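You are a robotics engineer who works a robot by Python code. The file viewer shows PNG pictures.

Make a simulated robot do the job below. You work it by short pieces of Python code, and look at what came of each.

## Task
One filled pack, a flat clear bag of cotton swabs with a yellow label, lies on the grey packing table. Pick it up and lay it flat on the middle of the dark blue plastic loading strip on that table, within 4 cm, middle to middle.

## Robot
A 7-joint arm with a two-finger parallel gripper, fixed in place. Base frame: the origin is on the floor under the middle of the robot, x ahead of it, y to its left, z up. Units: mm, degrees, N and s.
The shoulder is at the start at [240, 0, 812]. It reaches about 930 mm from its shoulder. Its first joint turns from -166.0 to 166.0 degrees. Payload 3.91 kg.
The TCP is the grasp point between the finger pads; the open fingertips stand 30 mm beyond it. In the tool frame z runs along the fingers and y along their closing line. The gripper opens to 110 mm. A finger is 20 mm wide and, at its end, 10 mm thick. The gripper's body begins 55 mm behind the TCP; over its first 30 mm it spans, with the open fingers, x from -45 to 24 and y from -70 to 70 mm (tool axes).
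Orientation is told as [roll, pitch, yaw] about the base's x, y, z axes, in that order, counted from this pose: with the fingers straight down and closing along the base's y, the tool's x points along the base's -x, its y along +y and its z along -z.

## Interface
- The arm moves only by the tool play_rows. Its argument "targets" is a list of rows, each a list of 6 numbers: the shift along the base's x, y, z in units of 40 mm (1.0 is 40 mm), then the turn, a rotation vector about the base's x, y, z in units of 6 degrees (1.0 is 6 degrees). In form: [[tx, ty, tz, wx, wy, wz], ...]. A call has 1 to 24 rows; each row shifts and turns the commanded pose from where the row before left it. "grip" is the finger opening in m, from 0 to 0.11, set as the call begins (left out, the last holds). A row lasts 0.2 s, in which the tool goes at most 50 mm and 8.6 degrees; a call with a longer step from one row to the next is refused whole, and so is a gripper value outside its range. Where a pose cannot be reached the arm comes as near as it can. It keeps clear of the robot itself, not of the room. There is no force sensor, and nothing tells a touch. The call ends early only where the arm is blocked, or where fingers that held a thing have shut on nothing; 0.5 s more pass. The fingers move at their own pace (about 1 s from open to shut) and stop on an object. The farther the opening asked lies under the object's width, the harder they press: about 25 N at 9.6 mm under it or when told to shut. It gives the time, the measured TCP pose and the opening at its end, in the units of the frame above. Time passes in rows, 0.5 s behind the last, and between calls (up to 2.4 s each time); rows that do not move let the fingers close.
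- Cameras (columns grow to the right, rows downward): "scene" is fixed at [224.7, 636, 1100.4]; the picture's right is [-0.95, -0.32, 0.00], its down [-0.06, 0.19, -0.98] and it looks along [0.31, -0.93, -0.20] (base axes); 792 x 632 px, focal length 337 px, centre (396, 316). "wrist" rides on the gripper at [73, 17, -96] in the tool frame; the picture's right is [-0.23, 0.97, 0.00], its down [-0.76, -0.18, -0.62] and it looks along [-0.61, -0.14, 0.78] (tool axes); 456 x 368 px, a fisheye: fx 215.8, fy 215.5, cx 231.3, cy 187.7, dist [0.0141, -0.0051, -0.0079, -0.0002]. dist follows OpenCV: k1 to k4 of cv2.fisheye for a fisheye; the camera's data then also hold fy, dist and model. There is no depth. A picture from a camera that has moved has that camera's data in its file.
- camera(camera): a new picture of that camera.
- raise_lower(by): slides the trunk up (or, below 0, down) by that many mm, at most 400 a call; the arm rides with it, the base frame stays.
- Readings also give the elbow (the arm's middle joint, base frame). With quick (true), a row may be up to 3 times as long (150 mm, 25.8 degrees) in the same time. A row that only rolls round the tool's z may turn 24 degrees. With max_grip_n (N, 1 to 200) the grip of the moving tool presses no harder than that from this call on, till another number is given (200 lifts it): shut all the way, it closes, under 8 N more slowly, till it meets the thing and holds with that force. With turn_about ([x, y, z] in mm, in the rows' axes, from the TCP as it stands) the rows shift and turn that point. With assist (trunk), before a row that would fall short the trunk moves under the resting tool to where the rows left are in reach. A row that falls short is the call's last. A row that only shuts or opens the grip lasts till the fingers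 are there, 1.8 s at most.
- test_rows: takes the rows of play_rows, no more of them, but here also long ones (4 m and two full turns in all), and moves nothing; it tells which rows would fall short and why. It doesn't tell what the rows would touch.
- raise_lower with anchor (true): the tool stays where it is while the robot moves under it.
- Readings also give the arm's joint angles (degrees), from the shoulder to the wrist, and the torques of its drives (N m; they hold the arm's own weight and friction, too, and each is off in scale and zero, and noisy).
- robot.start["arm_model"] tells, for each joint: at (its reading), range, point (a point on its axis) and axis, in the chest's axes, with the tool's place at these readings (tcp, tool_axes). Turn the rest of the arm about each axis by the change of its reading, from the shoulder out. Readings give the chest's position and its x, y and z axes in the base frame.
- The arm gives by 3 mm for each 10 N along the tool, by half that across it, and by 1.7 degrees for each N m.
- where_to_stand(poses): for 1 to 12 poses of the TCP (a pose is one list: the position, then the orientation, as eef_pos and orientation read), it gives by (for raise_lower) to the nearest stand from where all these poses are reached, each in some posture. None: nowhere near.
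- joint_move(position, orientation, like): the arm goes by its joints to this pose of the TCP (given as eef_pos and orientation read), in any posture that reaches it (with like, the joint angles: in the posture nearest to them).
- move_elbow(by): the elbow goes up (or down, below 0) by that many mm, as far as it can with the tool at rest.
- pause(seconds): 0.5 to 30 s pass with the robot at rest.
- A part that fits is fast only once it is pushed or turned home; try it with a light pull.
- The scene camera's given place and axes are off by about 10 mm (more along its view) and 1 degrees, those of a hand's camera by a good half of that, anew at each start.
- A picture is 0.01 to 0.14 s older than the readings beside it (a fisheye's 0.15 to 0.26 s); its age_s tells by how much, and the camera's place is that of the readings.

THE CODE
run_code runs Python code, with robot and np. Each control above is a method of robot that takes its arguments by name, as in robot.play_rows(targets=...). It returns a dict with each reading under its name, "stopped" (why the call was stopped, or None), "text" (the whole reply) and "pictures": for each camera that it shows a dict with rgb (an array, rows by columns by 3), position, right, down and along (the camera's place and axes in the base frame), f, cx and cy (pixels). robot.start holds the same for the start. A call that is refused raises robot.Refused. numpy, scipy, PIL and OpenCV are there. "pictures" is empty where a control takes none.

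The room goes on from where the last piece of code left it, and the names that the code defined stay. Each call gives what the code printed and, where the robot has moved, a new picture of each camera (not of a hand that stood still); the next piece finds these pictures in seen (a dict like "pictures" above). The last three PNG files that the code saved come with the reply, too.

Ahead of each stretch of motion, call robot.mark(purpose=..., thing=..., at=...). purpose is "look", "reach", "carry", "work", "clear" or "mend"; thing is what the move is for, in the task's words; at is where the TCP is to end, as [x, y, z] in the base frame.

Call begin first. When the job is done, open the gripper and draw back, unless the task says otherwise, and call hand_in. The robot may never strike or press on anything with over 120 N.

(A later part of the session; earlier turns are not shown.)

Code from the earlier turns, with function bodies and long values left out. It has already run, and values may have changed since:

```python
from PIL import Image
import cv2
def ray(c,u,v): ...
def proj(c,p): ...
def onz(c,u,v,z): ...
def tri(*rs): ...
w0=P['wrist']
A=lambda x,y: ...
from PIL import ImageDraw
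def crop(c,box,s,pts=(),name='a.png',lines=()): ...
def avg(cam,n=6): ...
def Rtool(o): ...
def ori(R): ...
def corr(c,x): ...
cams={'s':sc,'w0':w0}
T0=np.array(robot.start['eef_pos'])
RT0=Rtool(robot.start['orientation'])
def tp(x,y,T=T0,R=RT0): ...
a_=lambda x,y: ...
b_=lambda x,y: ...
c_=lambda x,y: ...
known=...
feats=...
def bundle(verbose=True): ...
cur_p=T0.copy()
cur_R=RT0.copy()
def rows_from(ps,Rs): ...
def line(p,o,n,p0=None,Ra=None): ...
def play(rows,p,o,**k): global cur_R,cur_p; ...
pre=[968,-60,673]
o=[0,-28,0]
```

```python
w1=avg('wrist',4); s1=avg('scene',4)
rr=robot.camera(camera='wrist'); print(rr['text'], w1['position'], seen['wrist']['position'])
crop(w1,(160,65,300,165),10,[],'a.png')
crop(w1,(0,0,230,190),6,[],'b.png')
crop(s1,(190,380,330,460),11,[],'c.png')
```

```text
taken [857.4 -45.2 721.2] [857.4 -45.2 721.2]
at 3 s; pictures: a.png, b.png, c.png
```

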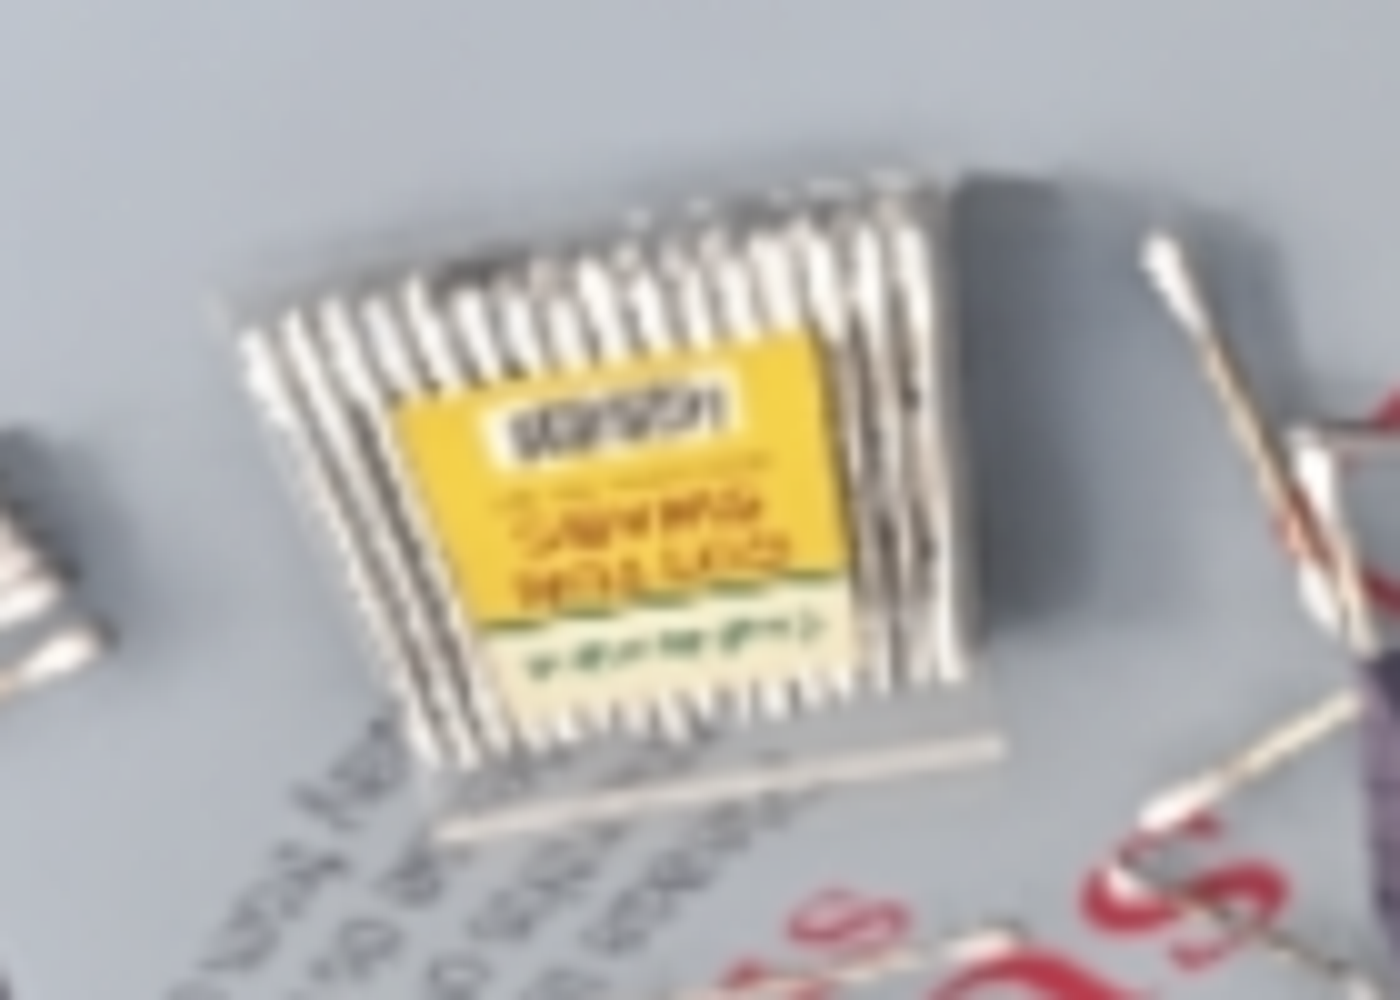

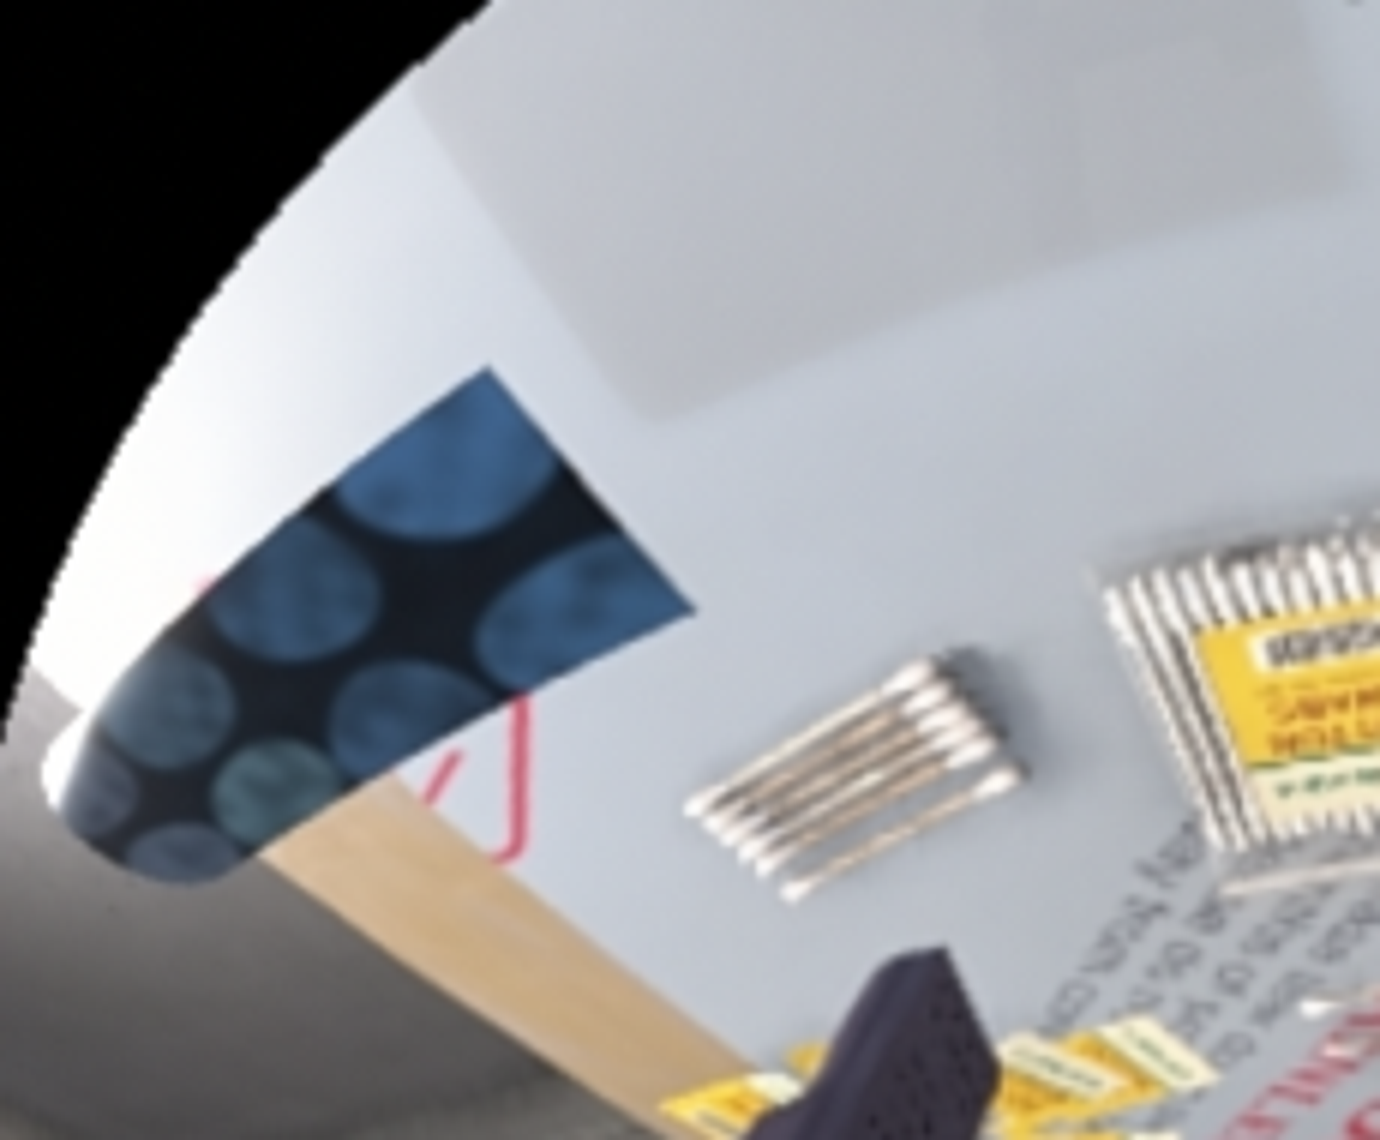

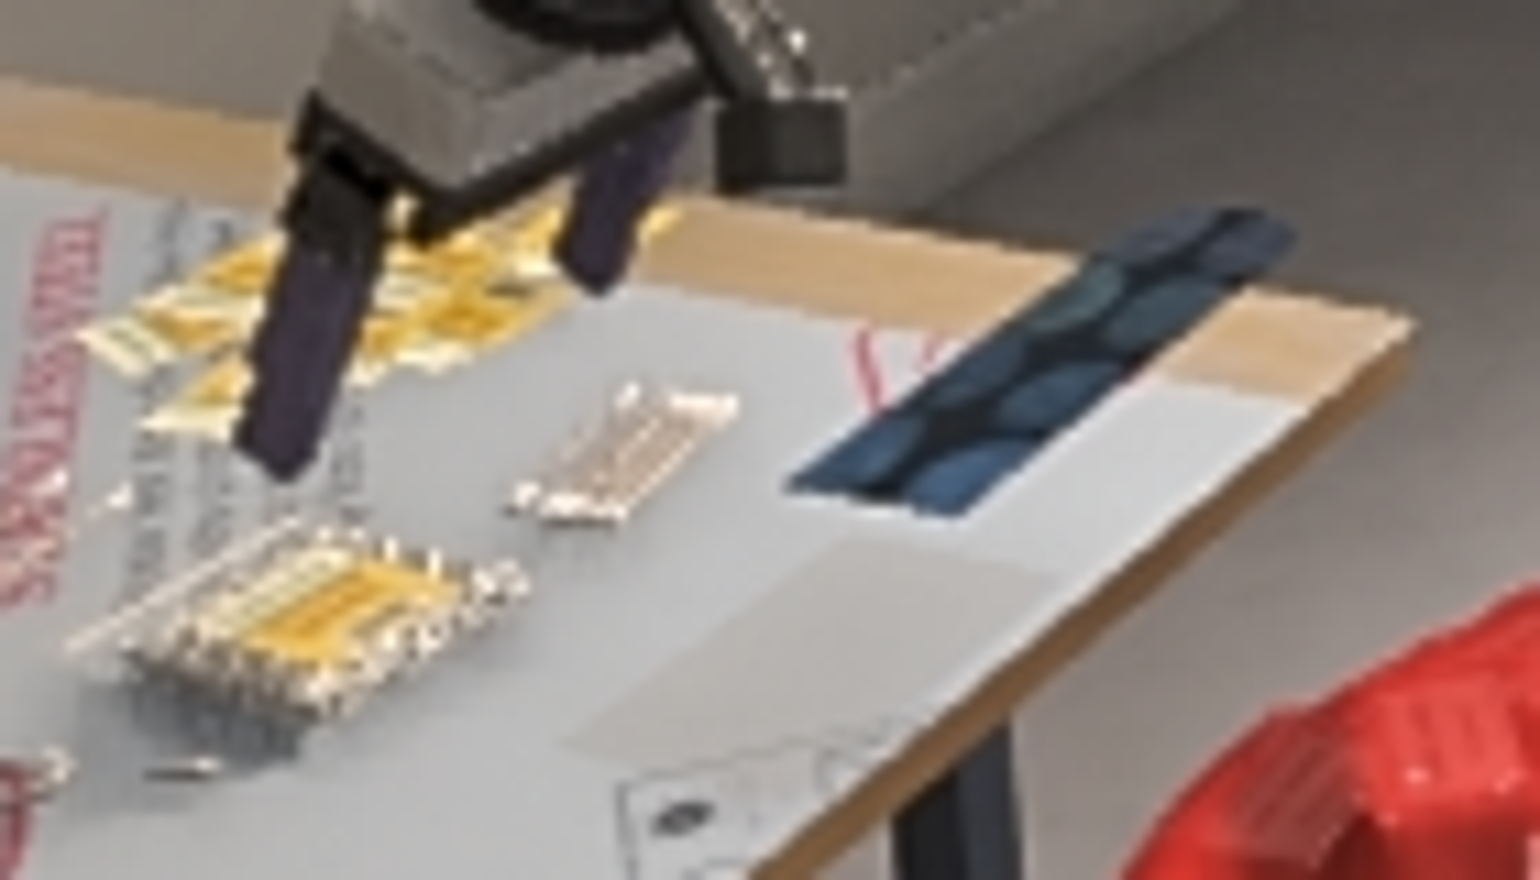

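```python
cams['w1']=w1
wa=lambda x,y:(160+x/10,65+y/10); wb=lambda x,y:(x/6,y/6); sC=lambda x,y:(190+x/11,380+y/11)
# tool pose from camera data
def toolpose(w):
    M0=np.stack([w0['right'],w0['down'],w0['along']],1); M=np.stack([w['right'],w['down'],w['along']],1)
    D=M@M0.T; return w['position']+D@(T0-w0['position']),D@RT0
T1,RT1=toolpose(w1); print(T1,ori(RT1))
known+=[('s',tp(10,57.4,T1,RT1),sC(230,445),.7),('s',tp(-10,57.4,T1,RT1),sC(288,485),.7),('s',tp(10,-47.4,T1,RT1),sC(548,258),.7),('s',tp(-10,-47.4,T1,RT1),sC(600,298),.7)]
feats['stripn'][0].append(('w1',wb(488,365)))
feats.update({'stripf':([('s',sC(783,488)),('w1',wb(697,610))],'T'),
'film1':([('s',sC(855,533)),('w1',wb(655,425))],'T'),
'film2':([('s',sC(558,742)),('w1',wb(1355,190))],'T'),
'stripedge':([('s',sC(1082,262)),('w1',wb(258,853))],'T'),
'labNL':([('s',sC(315,668)),('w1',wa(810,327))],None),
'labNR':([('s',sC(468,582)),('w1',wa(388,405))],None),
'flapL':([('s',sC(66,650)),('w1',wa(1003,745))],None),
'flapR':([('s',sC(297,518)),('w1',wa(438,832))],None),
'swab':([('s',sC(218,767)),('w1',wa(1155,235))],None),
'swab2':([('s',sC(630,392)),('w1',wb(792,890))],None),
'swab3':([('s',sC(524,495)),('w1',wb(1003,780))],None),
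})
X,C=bundle(); zt=X[12]
def top(c,z,x0,x1,y0,y1,s,name,marks=()):
    xs=np.arange(x1,x0,-1/s); ys=np.arange(y1,y0,-1/s)
    G=np.stack(np.broadcast_arrays(xs[:,None],ys[None,:],z),-1)
    q=(proj(c,G)-.5).astype(np.float32)
    im=Image.fromarray(cv2.remap(c['rgb'],q[...,0],q[...,1],cv2.INTER_CUBIC)); d=ImageDraw.Draw(im,'RGBA')
    for x in range(int(np.ceil(x0/20))*20,x1,20): d.line([(0,(x1-x)*s),(im.width,(x1-x)*s)],fill=(0,160,0,70)); d.text((2,(x1-x)*s),str(x),fill=(0,90,0))
    for y in range(int(np.ceil(y0/20))*20,y1,20): d.line([((y1-y)*s,0),((y1-y)*s,im.height)],fill=(0,160,0,70)); d.text(((y1-y)*s+2,2),str(y),fill=(0,90,0))
    for m in marks: u,v=(y1-m[1])*s,(x1-m[0])*s; d.ellipse([u-5,v-5,u+5,v+5],outline=(255,0,255),width=2)
    im.save(name)
top(C['w1'],zt+1,860,1120,-400,40,3,'a.png')
top(corr(s1,X[:6]),zt+1,860,1120,-400,40,3,'b.png')
top(C['w1'],zt+18,950,1110,-140,30,6,'c.png')
```

```text
[967.9 -60.7 671.5] [  0.  -27.8   0.3]
cost 17.779346948925394 cal [  6.9 -13.6   5.   -0.2  -1.1   0.5   5.3   2.4   1.8   0.1  -0.2  -0.8] table 548.5 +- 1.7
dot [885.9 -32.1 548.4] [2.2 1.5 1.9] [('s', [0.3, 0.0]), ('w0', [0.2, 0.2])]
cor [912.4 -37.7 548.5] [2.3 1.6 1.9] [('s', [-0.1, -0.0]), ('w0', [-0.0, -0.1])]
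stripn [ 916.1 -175.2  548.4] [1.2 1.5 1.8] [('s', [-0.6, -0.1]), ('w0', [-0.2, 0.1]), ('w1', [-0.1, -0.1])]
b1 [ 963.8 -299.2  182.3] [ 7.1  8.  10.5] [('s', [0.2, 0.1]), ('w0', [0.2, 0.2])]
b2 [ 719.7 -302.7  190.6] [3.7 6.8 9.2] [('s', [-0.1, 0.0]), ('w0', [-0.1, -0.0])]
b3 [709.   68.  172.9] [2.8 2.8 6.2] [('s', [-0.5, -0.1]), ('w0', [-0.4, -0.5])]
b4 [939.6  77.1 171.8] [4.3 2.9 6.6] [('s', [-0.1, -0.0]), ('w0', [-0.0, -0.1])]
stripf [ 978.9 -173.5  548.4] [1.6 1.8 2. ] [('s', [-0.2, -0.3]), ('w1', [-0.0, -0.1])]
film1 [ 940.7 -157.1  548.4] [1.3 1.5 1.9] [('s', [-0.7, 0.0]), ('w1', [-0.2, -0.1])]
film2 [941.4 -45.1 548.9] [1.2 0.7 1.8] [('s', [-0.6, 0.4]), ('w1', [-0.2, -0.1])]
stripedge [ 984.4 -324.4  548.5] [1.9 3.7 2. ] [('s', [0.1, -0.2]), ('w1', [0.1, -0.1])]
labNL [1017.6  -45.4  553.8] [2.3 0.8 2.3] [('s', [1.0, 0.8]), ('w1', [0.2, 0.4])]
labNR [1011.4  -89.3  557.7] [2.9 1.3 3. ] [('s', [0.2, 0.1]), ('w1', [0.0, 0.1])]
flapL [1096.   -32.4  554.7] [2.9 1.  2.2] [('s', [-0.1, -0.2]), ('w1', [-0.0, -0.1])]
flapR [1098.1 -110.6  550.1] [4.2 1.9 3.2] [('s', [0.1, 0.1]), ('w1', [0.0, 0.0])]
swab [1015.2   -8.3  550.5] [1.9 0.8 2. ] [('s', [0.0, 0.0]), ('w1', [0.0, 0.0])]
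swab2 [1066.  -208.4  545.3] [8.9 7.6 7.5] [('s', [0.4, 0.2]), ('w1', [0.1, 0.1])]
swab3 [1042.8 -140.3  551.5] [4.6 2.9 4.2] [('s', [0.0, 0.0]), ('w1', [0.0, 0.0])]
[('s', [-0.4, -0.3]), ('s', [0.3, -0.0]), ('s', [1.0, -0.2]), ('s', [0.2, -0.5]), ('s', [0.4, -0.4]), ('w0', [0.7, -0.4]), ('w0', [0.6, 0.7]), ('w0', [-0.3, -0.6]), ('w0', [-0.1, 0.3]), ('s', [-0.3, -0.3]), ('s', [-0.2, 0.2]), ('s', [-0.3, 0.1]), ('s', [-0.1, 0.1])]
at 3 s; pictures: a.png, b.png, c.png
```

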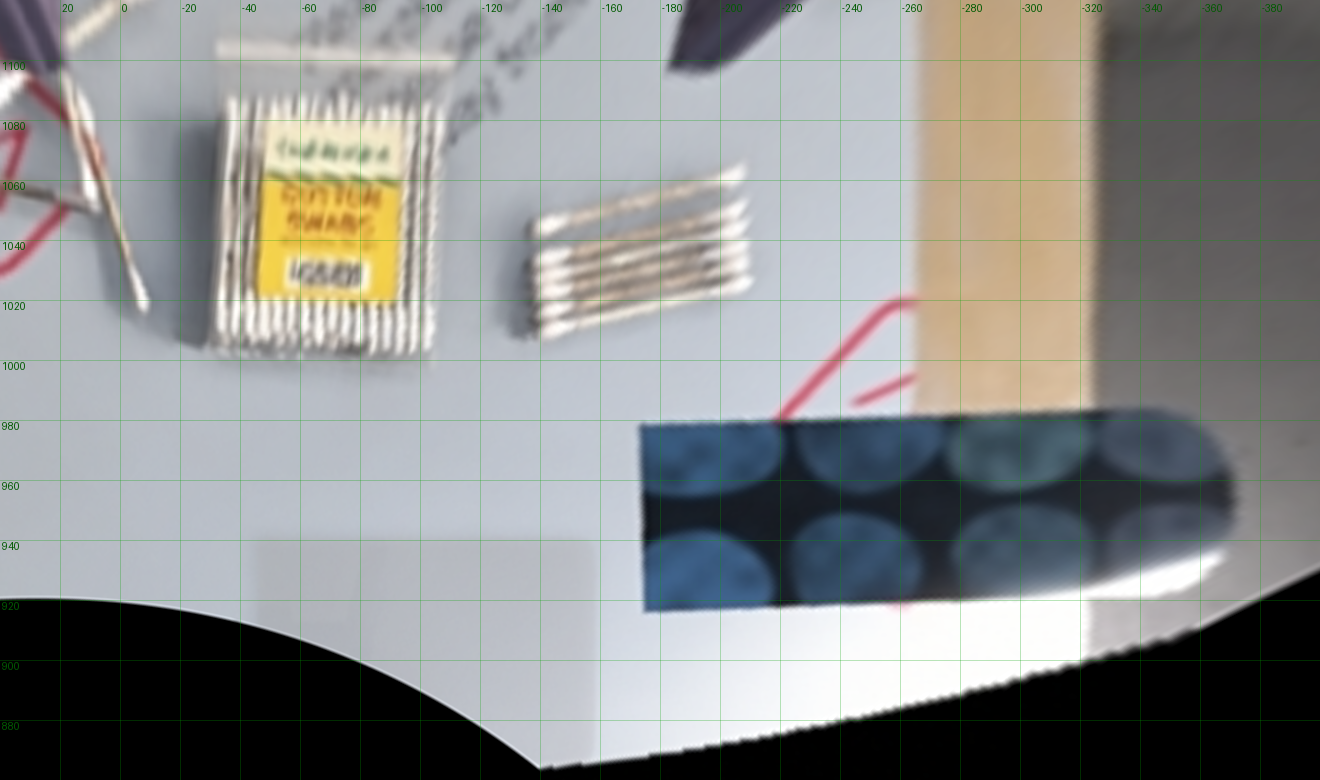

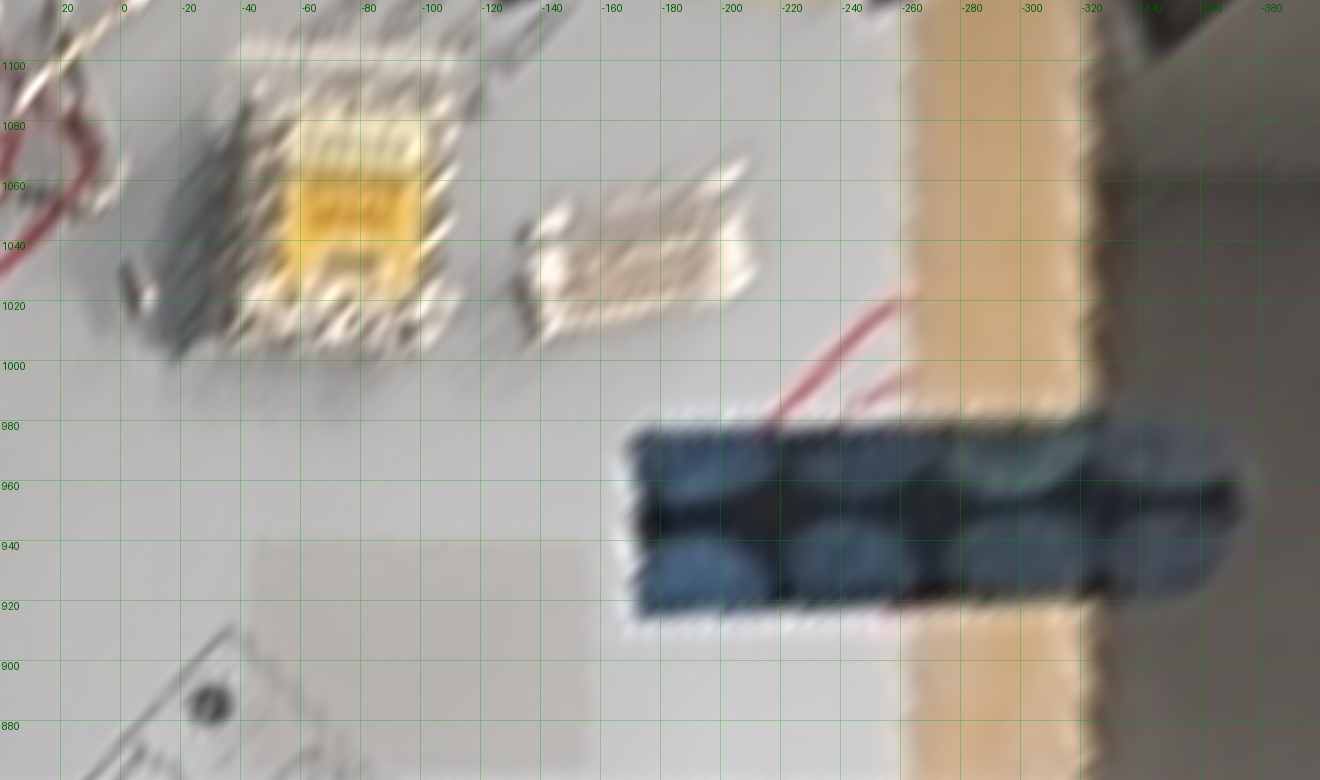

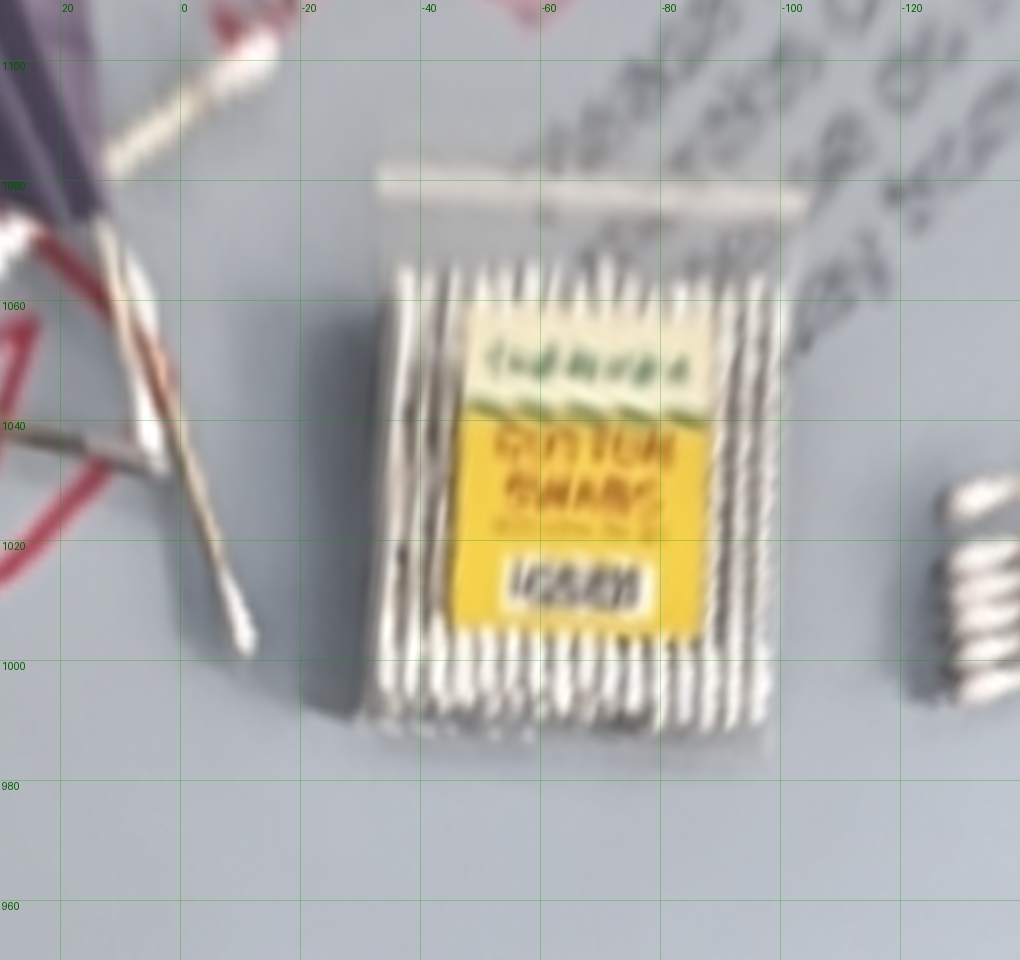

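```python
o=[0,-28,-2.5]; R=Rtool(o); z=R[:,2]
g=np.array([1033,-68,580.7]); p2=g-20*z
pl=np.array([938,-272,582]); 
t=robot.test_rows(targets=line(p2,o,6)+line(g,o,3,p2,R)+line(g+[-10,0,60],o,3,g,R)+line(pl+[0,0,60],o,8,g+[-10,0,60],R)+line(pl,o,3,pl+[0,0,60],R))['text']; print(t)
if t.startswith('every'):
    robot.mark(purpose='reach',thing='filled pack of cotton swabs',at=list(map(float,g)))
    r2=play(line(p2,o,6),p2,o,grip=0.089)
    w2=avg('wrist',4); s2=avg('scene',4)
    crop(w2,(100,60,380,250),5,[],'a.png'); crop(w2,(0,0,230,220),5,[],'b.png'); crop(s2,(190,380,330,460),11,[],'c.png')
```

```text
every row is in reach
time_s: 4.6
eef_pos: [1024.1, -68.5, 599.8]
orientation: [0.0, -28.2, -2.6]
grip_width: 89.1
joint angles: [28.2, 86.5, -88.6, 45.8, -104.1, 62.3, -157.1]
joint torques: [0.61, 22.43, 5.89, 0.95, -0.24, -0.61, -0.11]
elbow: [571.1, -137.9, 790.0]
joints allow a turn about the tool's z of: [340.0, -10.0]
trunk travel left (down, up): [-327.0, 355.0]
chest position: [139.3, 0.9, 811.3]
chest axes: [[1.0, 0.0, 0.0], [0.0, 1.0, 0.0], [0.0, 0.0, 1.0]]
at 5 s; pictures: scene, wrist, a.png, b.png, c.png
```

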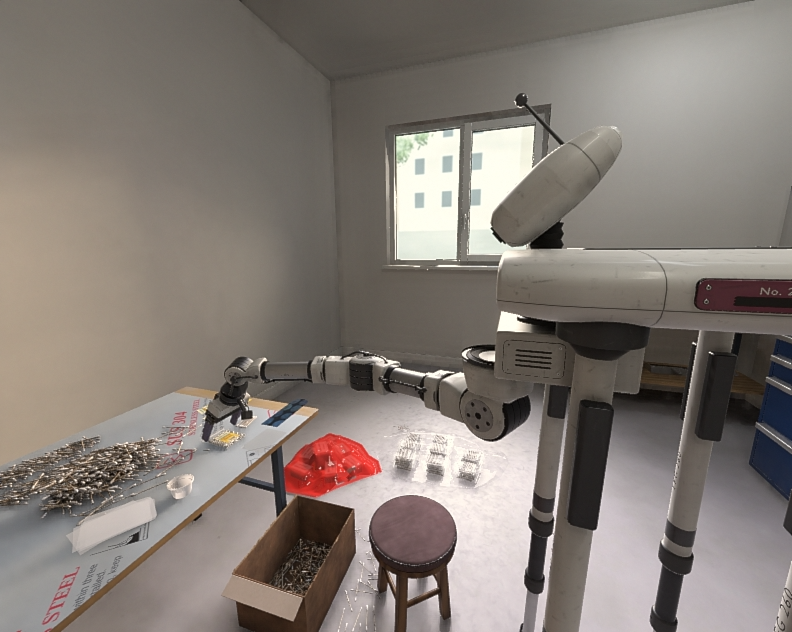

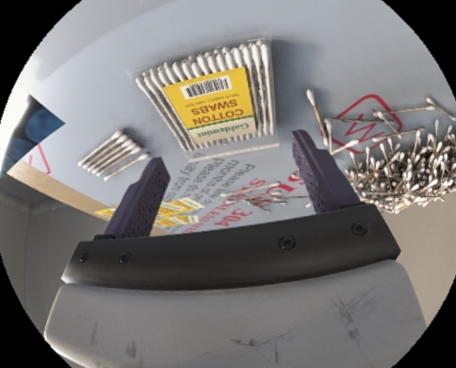

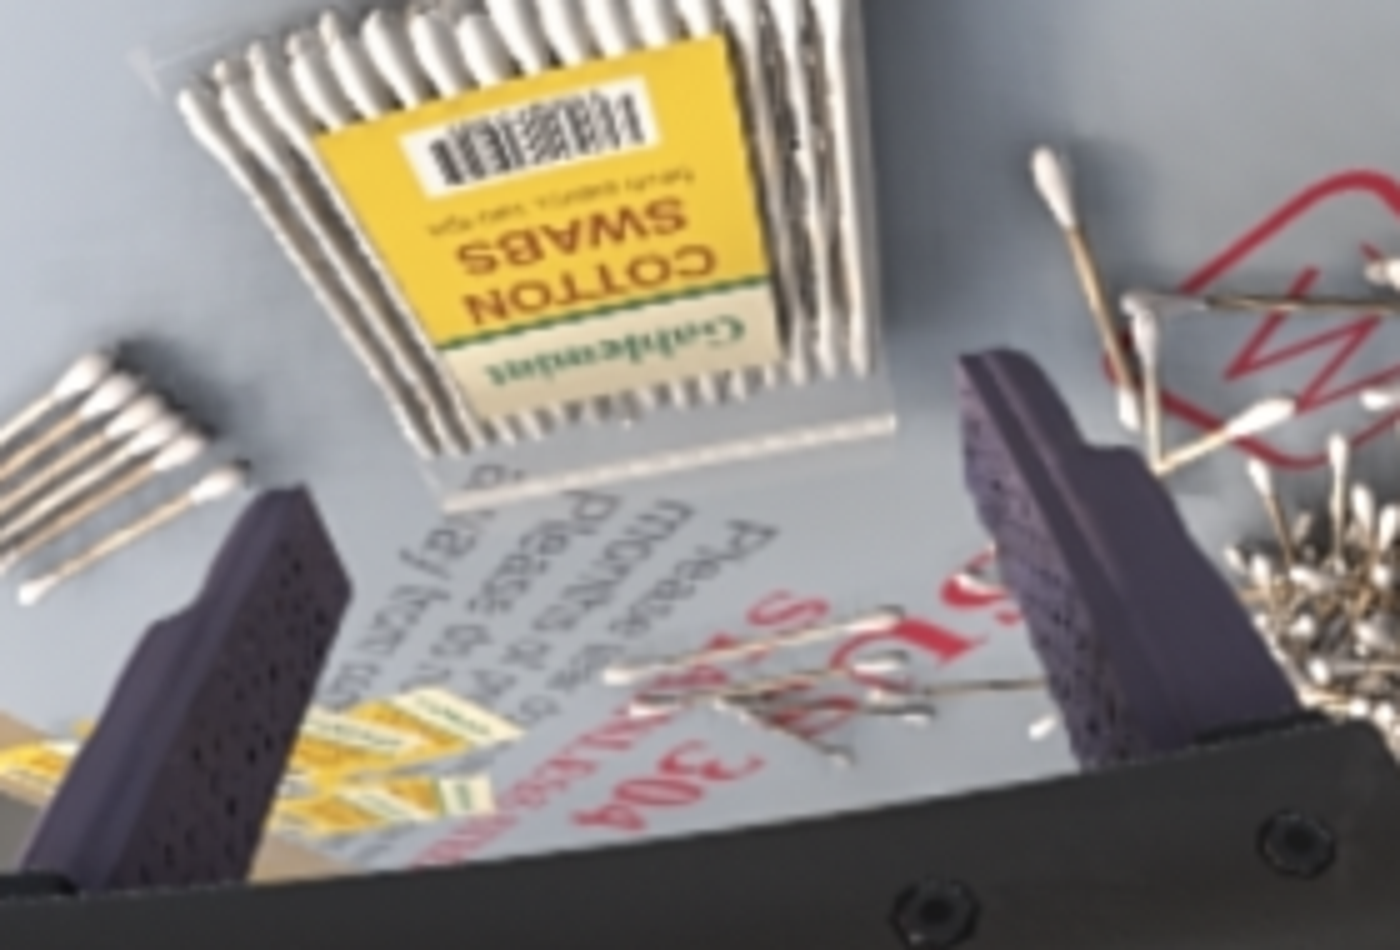

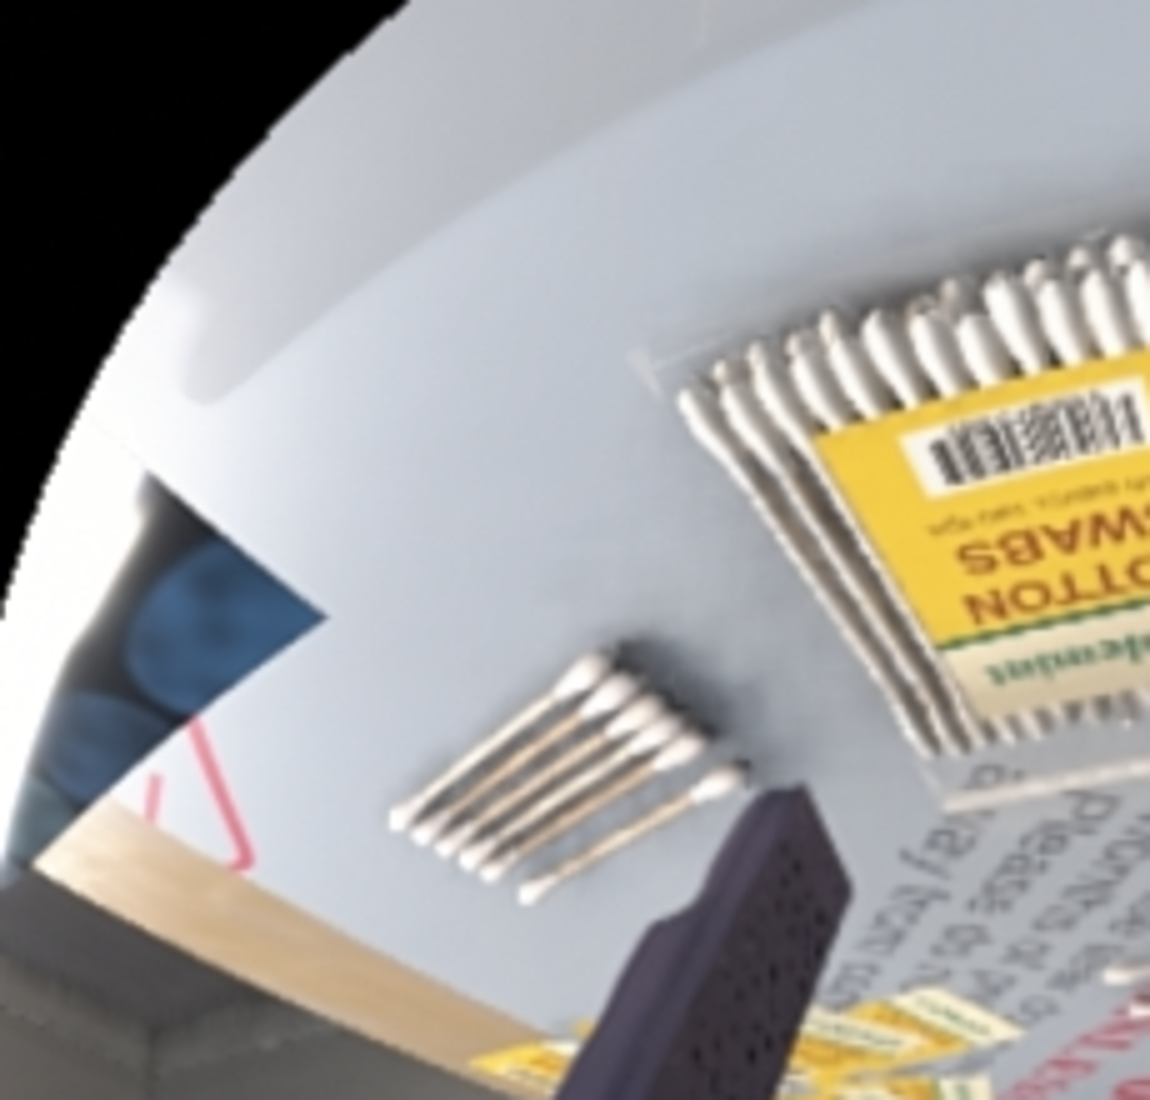

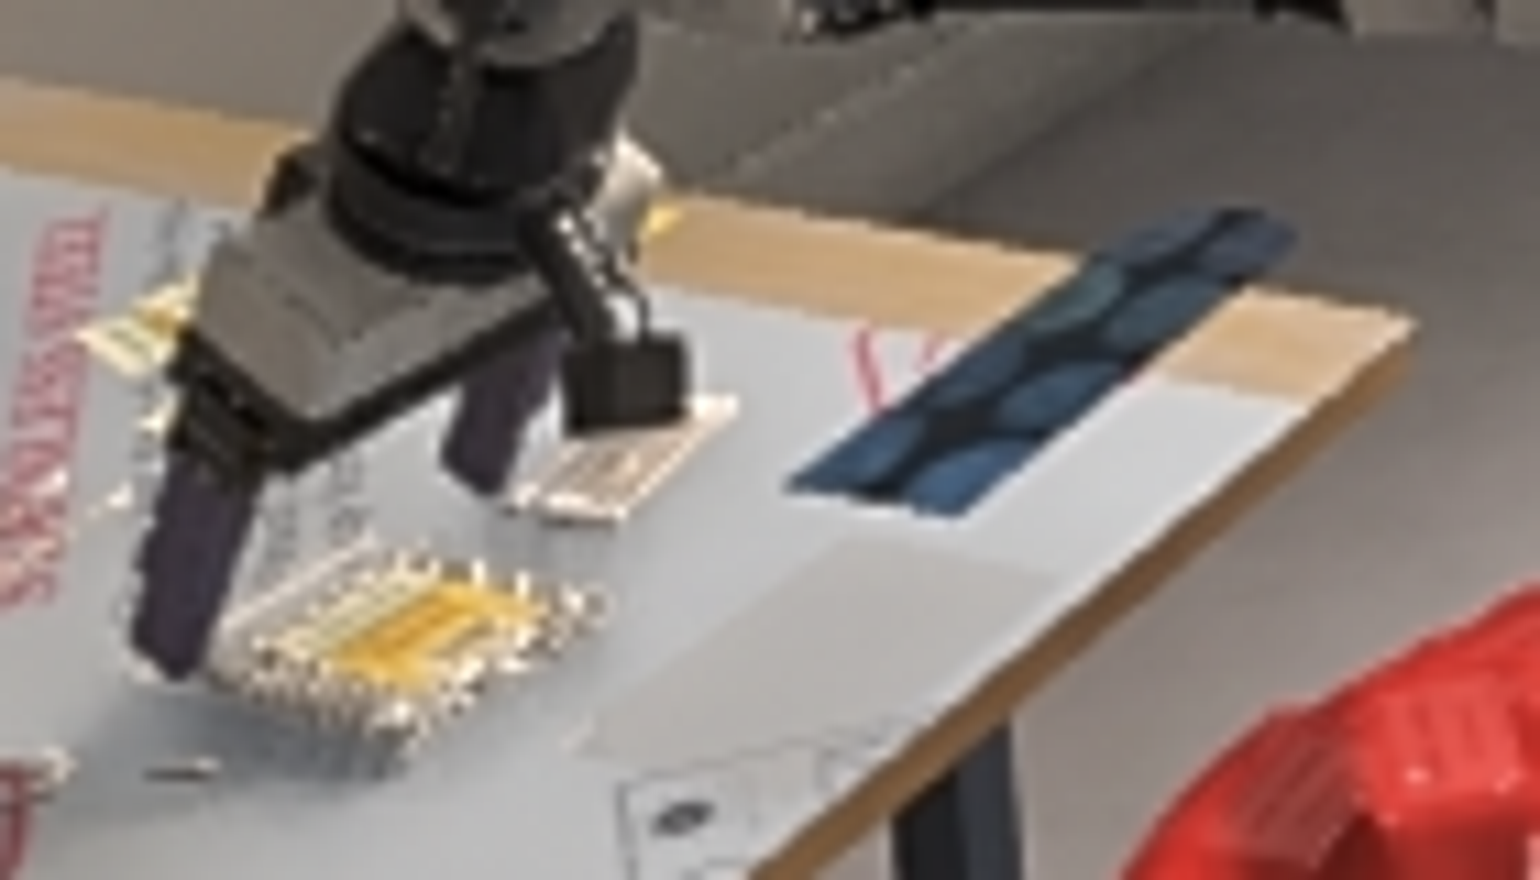

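```python
w2b=avg('wrist',4); s2b=avg('scene',4)
print('change',np.abs(w2b['rgb'][30:170,120:290].astype(float)-w2['rgb'][30:170,120:290]).mean())
cams['w2']=w2b
T2,RT2=toolpose(w2b); print(T2,ori(RT2))
va=lambda x,y:(100+x/5,60+y/5); vb=lambda x,y:(x/5,y/5)
known+=[('s',tp(10,54.5,T2,RT2),sC(126,643),.7),('s',tp(-10,54.5,T2,RT2),sC(182,684),.7),('s',tp(10,-44.5,T2,RT2),sC(437,460),.7),('s',tp(-10,-44.5,T2,RT2),sC(490,500),.7),
('w2',tp(-10,-44.5,T2,RT2),va(303,483),1),('w2',tp(10,-44.5,T2,RT2),va(354,590),1),('w2',tp(-10,44.5,T2,RT2),va(957,355),1),('w2',tp(10,44.5,T2,RT2),va(966,482),1)]
feats['stripf'][0].append(('w2',vb(330,617)))
feats['film1'][0].append(('w2',vb(203,410)))
feats['stripedge'][0].append(('w2',vb(33,862)))
feats['swab'][0].append(('w2',va(1040,150)))
feats['swab2'][0].append(('w2',vb(530,893)))
feats['swab3'][0].append(('w2',vb(722,783)))
feats['red1']=([('w1',wb(521,696)),('w2',vb(194,719))],'T')
feats['wood1']=([('w1',wb(390,772)),('w2',vb(106,795))],'T')
feats['swab4']=([('w1',wb(697,805)),('w2',vb(402,817))],None)
X,C=bundle(); zt=X[12]
tips=[tp(-10,y,T2,RT2) for y in(-44.5,44.5)]; print(tips)
top(C['w2'],zt,920,1160,-280,80,3.6,'a.png',tips)
top(C['w1'],zt,920,1160,-280,80,3.6,'b.png',tips)
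top(C['w2'],zt+9,940,1100,-150,20,6,'c.png',tips)
```

```text
change 5.518151260504202
[1024.6  -67.8  599.2] [ -0.  -28.   -2.5]
cost 24.051831083661117 cal [  8.3 -14.4   5.8  -0.4  -1.2   0.7   5.1   2.1   2.3  -0.1  -0.1  -0.8] table 547.1 +- 0.9
dot [888.  -32.4 547.2] [1.9 1.4 1.3] [('s', [0.1, 0.2]), ('w0', [-0.0, 0.1])]
cor [914.6 -38.1 547.3] [2.  1.4 1.3] [('s', [-0.3, 0.1]), ('w0', [-0.2, -0.2])]
stripn [ 917.3 -175.8  547.3] [1.  1.1 1.3] [('s', [-0.5, -0.0]), ('w0', [-0.4, -0.2]), ('w1', [0.0, -0.0])]
b1 [ 967.7 -300.5  178.9] [6.6 7.4 9.7] [('s', [0.2, 0.1]), ('w0', [0.1, 0.2])]
b2 [ 722.4 -303.8  186.9] [3.2 6.2 8.5] [('s', [-0.1, 0.0]), ('w0', [-0.1, -0.0])]
b3 [711.2  68.6 171.2] [2.4 2.4 5.4] [('s', [-0.5, -0.1]), ('w0', [-0.4, -0.5])]
b4 [942.3  77.8 170.7] [3.9 2.5 5.7] [('s', [-0.1, -0.0]), ('w0', [-0.1, -0.1])]
stripf [ 981.4 -174.6  546.5] [1.  1.3 1.2] [('s', [-0.3, -0.2]), ('w1', [0.4, 0.2]), ('w2', [-0.4, -0.0])]
film1 [ 941.7 -157.9  547.6] [0.8 1.1 1.1] [('s', [-0.5, 0.0]), ('w1', [-0.6, 0.0]), ('w2', [0.3, -0.1])]
film2 [942.7 -45.1 547.8] [1.  0.6 1.2] [('s', [-0.6, 0.7]), ('w1', [-0.2, -0.1])]
stripedge [ 986.7 -326.2  546.7] [1.3 2.8 1.2] [('s', [0.1, -0.2]), ('w1', [0.4, -0.1]), ('w2', [-0.4, 0.2])]
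labNL [1018.5  -45.4  553.7] [2.1 0.8 2.2] [('s', [1.1, 0.9]), ('w1', [0.2, 0.4])]
labNR [1012.4  -89.3  557.5] [2.7 1.2 2.8] [('s', [0.2, 0.1]), ('w1', [0.1, 0.1])]
flapL [1097.   -32.2  554.9] [2.7 0.9 2. ] [('s', [-0.1, -0.1]), ('w1', [-0.0, -0.1])]
flapR [1099.2 -110.6  550.1] [4.  1.8 2.9] [('s', [0.1, 0.1]), ('w1', [0.0, 0.0])]
swab [1015.2   -7.9  551. ] [1.5 0.6 1.5] [('s', [0.2, 0.0]), ('w1', [0.4, -0.3]), ('w2', [-0.2, 0.2])]
swab2 [1065.2 -206.7  547.3] [3.4 3.4 2.5] [('s', [0.4, -0.1]), ('w1', [0.3, 0.3]), ('w2', [-0.1, -0.2])]
swab3 [1045.3 -140.9  550.2] [3.1 2.3 2.6] [('s', [-0.2, 0.1]), ('w1', [0.2, 0.2]), ('w2', [-0.2, -0.1])]
red1 [ 983.1 -221.9  546.7] [1.1 1.8 1.2] [('w1', [0.5, 0.2]), ('w2', [-0.4, -0.0])]
wood1 [ 984.9 -267.5  547. ] [1.2 2.3 1.2] [('w1', [0.1, 0.2]), ('w2', [-0.2, -0.1])]
swab4 [1028.8 -208.8  546.9] [2.4 3.1 2.3] [('w1', [0.1, 0.2]), ('w2', [-0.1, -0.1])]
[('s', [-0.4, -0.3]), ('s', [0.3, -0.1]), ('s', [1.0, -0.2]), ('s', [0.2, -0.7]), ('s', [0.4, -0.5]), ('w0', [0.4, -0.7]), ('w0', [0.3, 0.5]), ('w0', [-0.1, -1.0]), ('w0', [0.0, -0.1]), ('s', [-0.1, -0.2]), ('s', [-0.0, 0.3]), ('s', [-0.2, 0.1]), ('s', [0.0, 0.1]), ('s', [0.1, -0.4]), ('s', [-0.1, 0.1]), ('s', [0.0, -0.2]), ('s', [-0.3, -0.1]), ('w2', [0.4, -0.2]), ('w2', [0.5, 0.9]), ('w2', [-0.3, -0.4]), ('w2', [0.0, 0.5])]
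[array([1027.8, -112.5,  568. ]), array([1031.8,  -23.6,  568. ])]
at 5 s; pictures: a.png, b.png, c.png
```

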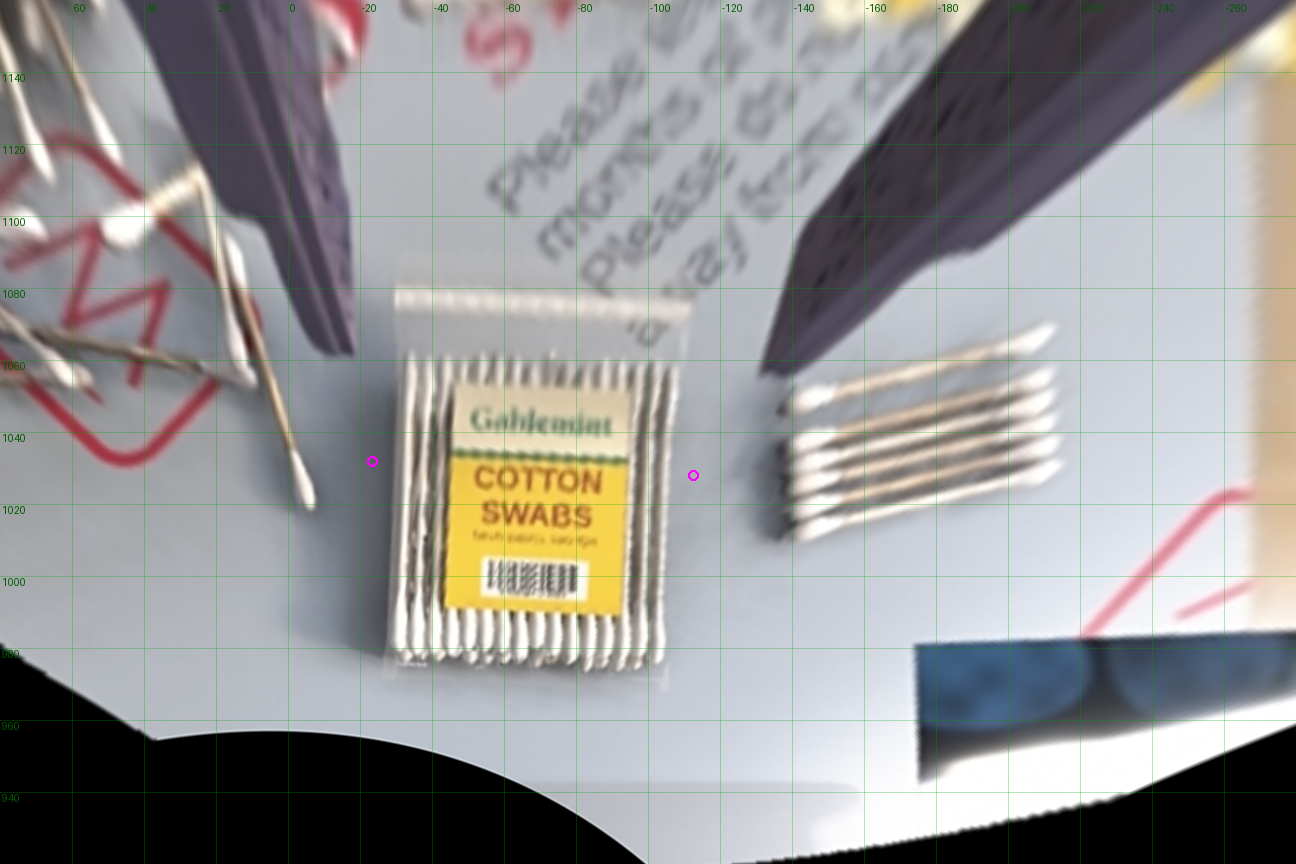

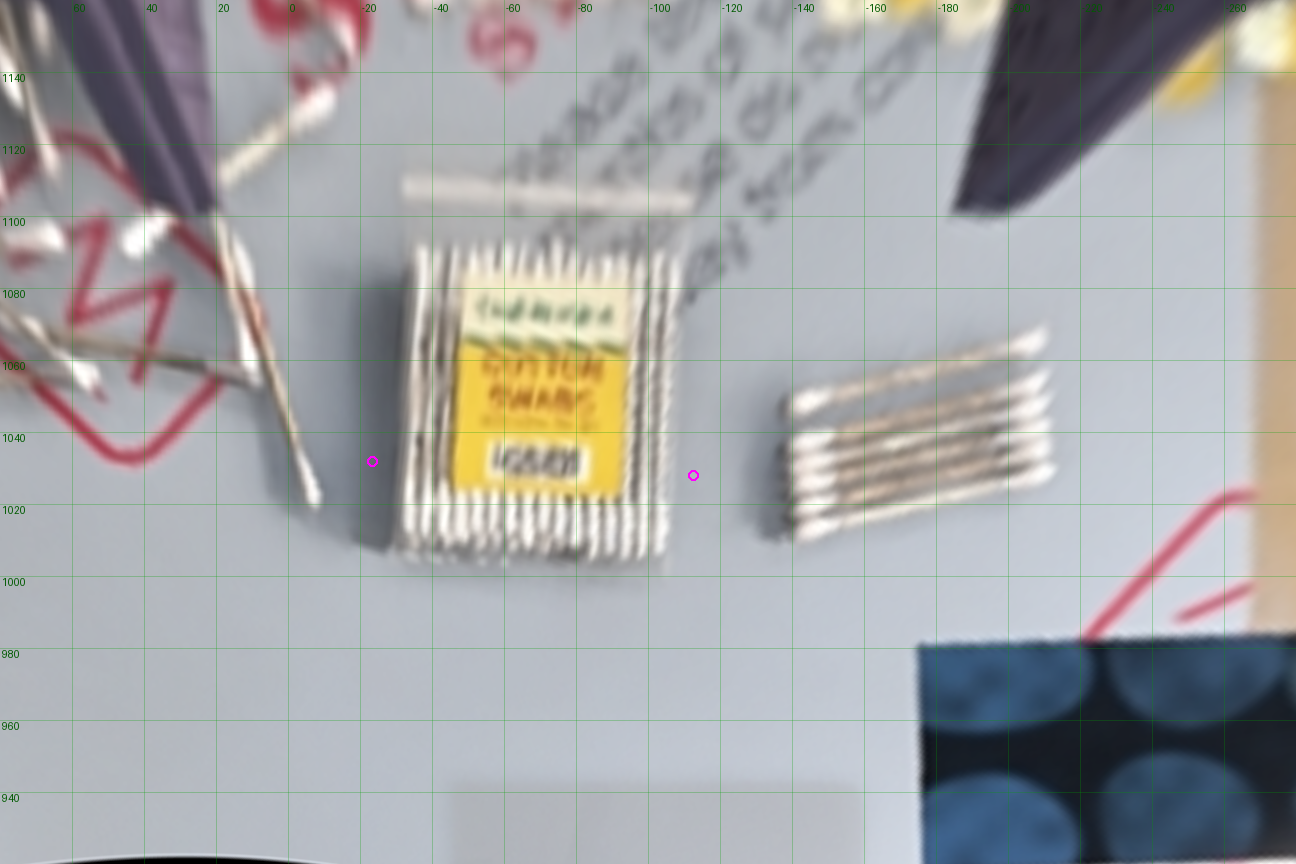

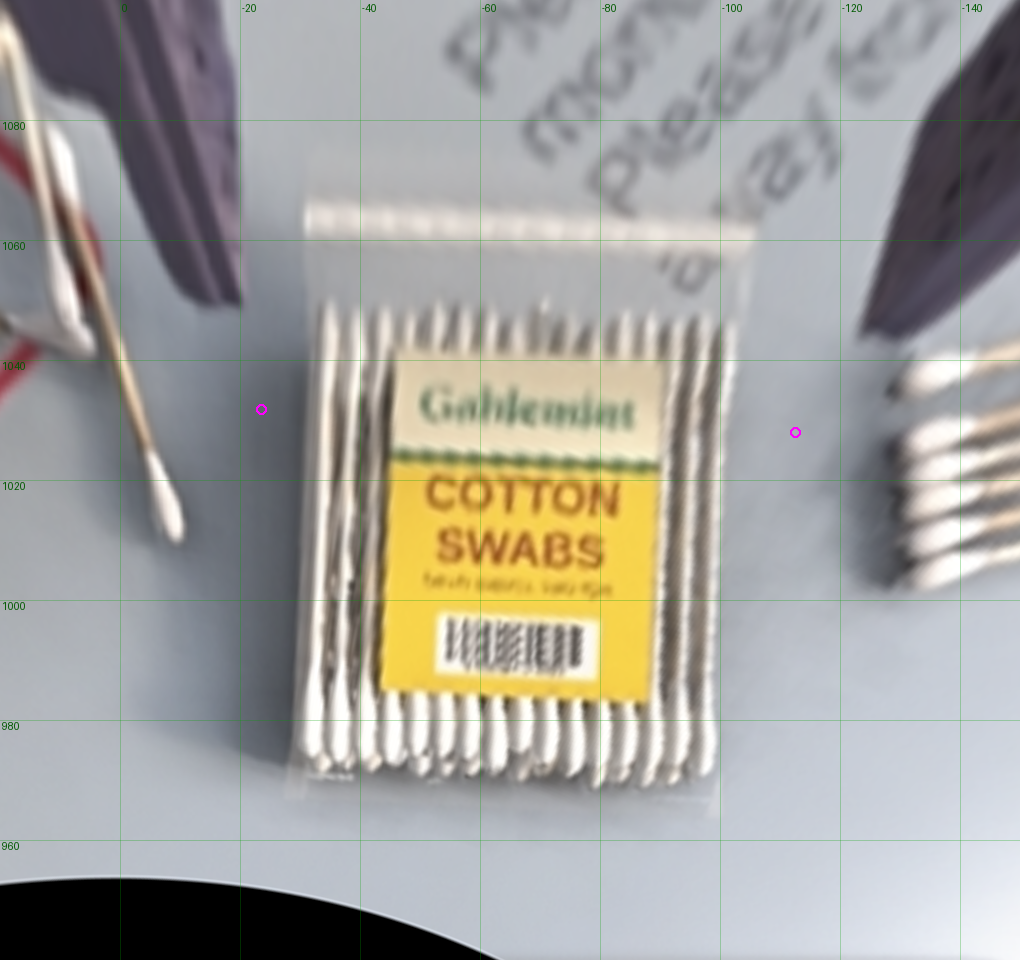

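```python
w2c=avg('wrist',2)
gr=lambda c:cv2.cvtColor(c['rgb'],cv2.COLOR_RGB2GRAY)[30:160,130:290].astype(np.float32)
sh=cv2.phaseCorrelate(gr(w2b),gr(w2c)); print(sh, cv2.phaseCorrelate(gr(w2),gr(w2c)))
if np.hypot(*sh[0])<0.5:
    g=np.array([1003.5,-65.6,579.2])
    robot.mark(purpose='reach',thing='filled pack of cotton swabs',at=list(map(float,g)))
    r3=play(line(g,o,4),g,o,grip=0.083)
    w3=corr(avg('wrist',3),X[6:12]); s3=avg('scene',3)
    T3,RT3=toolpose(avg('wrist',1)); tips=[tp(-10,y,T3,RT3) for y in(-41.5,41.5)]; print(T3,tips)
    crop(w3,(100,60,380,250),5,tips,'a.png'); top(w3,zt+9,940,1100,-150,20,6,'b.png',tips); crop(s3,(190,380,330,460),9,[],'c.png')
```

```text
((-0.004330857463315851, 0.5072693789773268), 1.0008766889572143) ((-0.0014218034326773932, 0.5027424465343131), 1.0026960583527882)
at 5 s; pictures: none, as the robot has not moved
```

```python
base=cv2.phaseCorrelate(gr(w2c),gr(w2c))[0]; print(base)
if np.hypot(*(np.array(sh[0])-base))<0.3:
    g=np.array([1003.5,-65.6,579.2])
    robot.mark(purpose='reach',thing='filled pack of cotton swabs',at=list(map(float,g)))
    r3=play(line(g,o,4),g,o,grip=0.083)
    w3=corr(avg('wrist',3),X[6:12]); s3=avg('scene',3)
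    T3,RT3=toolpose(avg('wrist',1)); tips=[tp(-10,y,T3,RT3) for y in(-41.5,41.5)]; print(T3,tips)
    crop(w3,(100,60,380,250),5,tips,'a.png'); top(w3,zt+9,940,1100,-150,20,6,'b.png',tips); crop(s3,(190,380,330,460),9,[],'c.png')
```

```text
(0.0, 0.5)
time_s: 5.7
eef_pos: [1004.0, -67.3, 581.0]
orientation: [0.0, -28.4, -2.7]
grip_width: 83.0
joint angles: [33.0, 85.4, -90.6, 55.2, -106.7, 61.4, -151.3]
joint torques: [-0.2, 20.48, 6.76, 0.47, 0.11, -0.1, -0.17]
elbow: [561.9, -164.1, 782.0]
joints allow a turn about the tool's z of: [340.0, -20.0]
trunk travel left (down, up): [-327.0, 355.0]
chest position: [139.2, 0.9, 811.4]
chest axes: [[1.0, 0.0, 0.0003], [0.0, 1.0, 0.0], [-0.0003, 0.0, 1.0]]
[1004.7  -66.5  581.5] [array([1008.2, -108.2,  550.3]), array([1012. ,  -25.3,  550.3])]
at 6 s; pictures: scene, wrist, a.png, b.png, c.png
```

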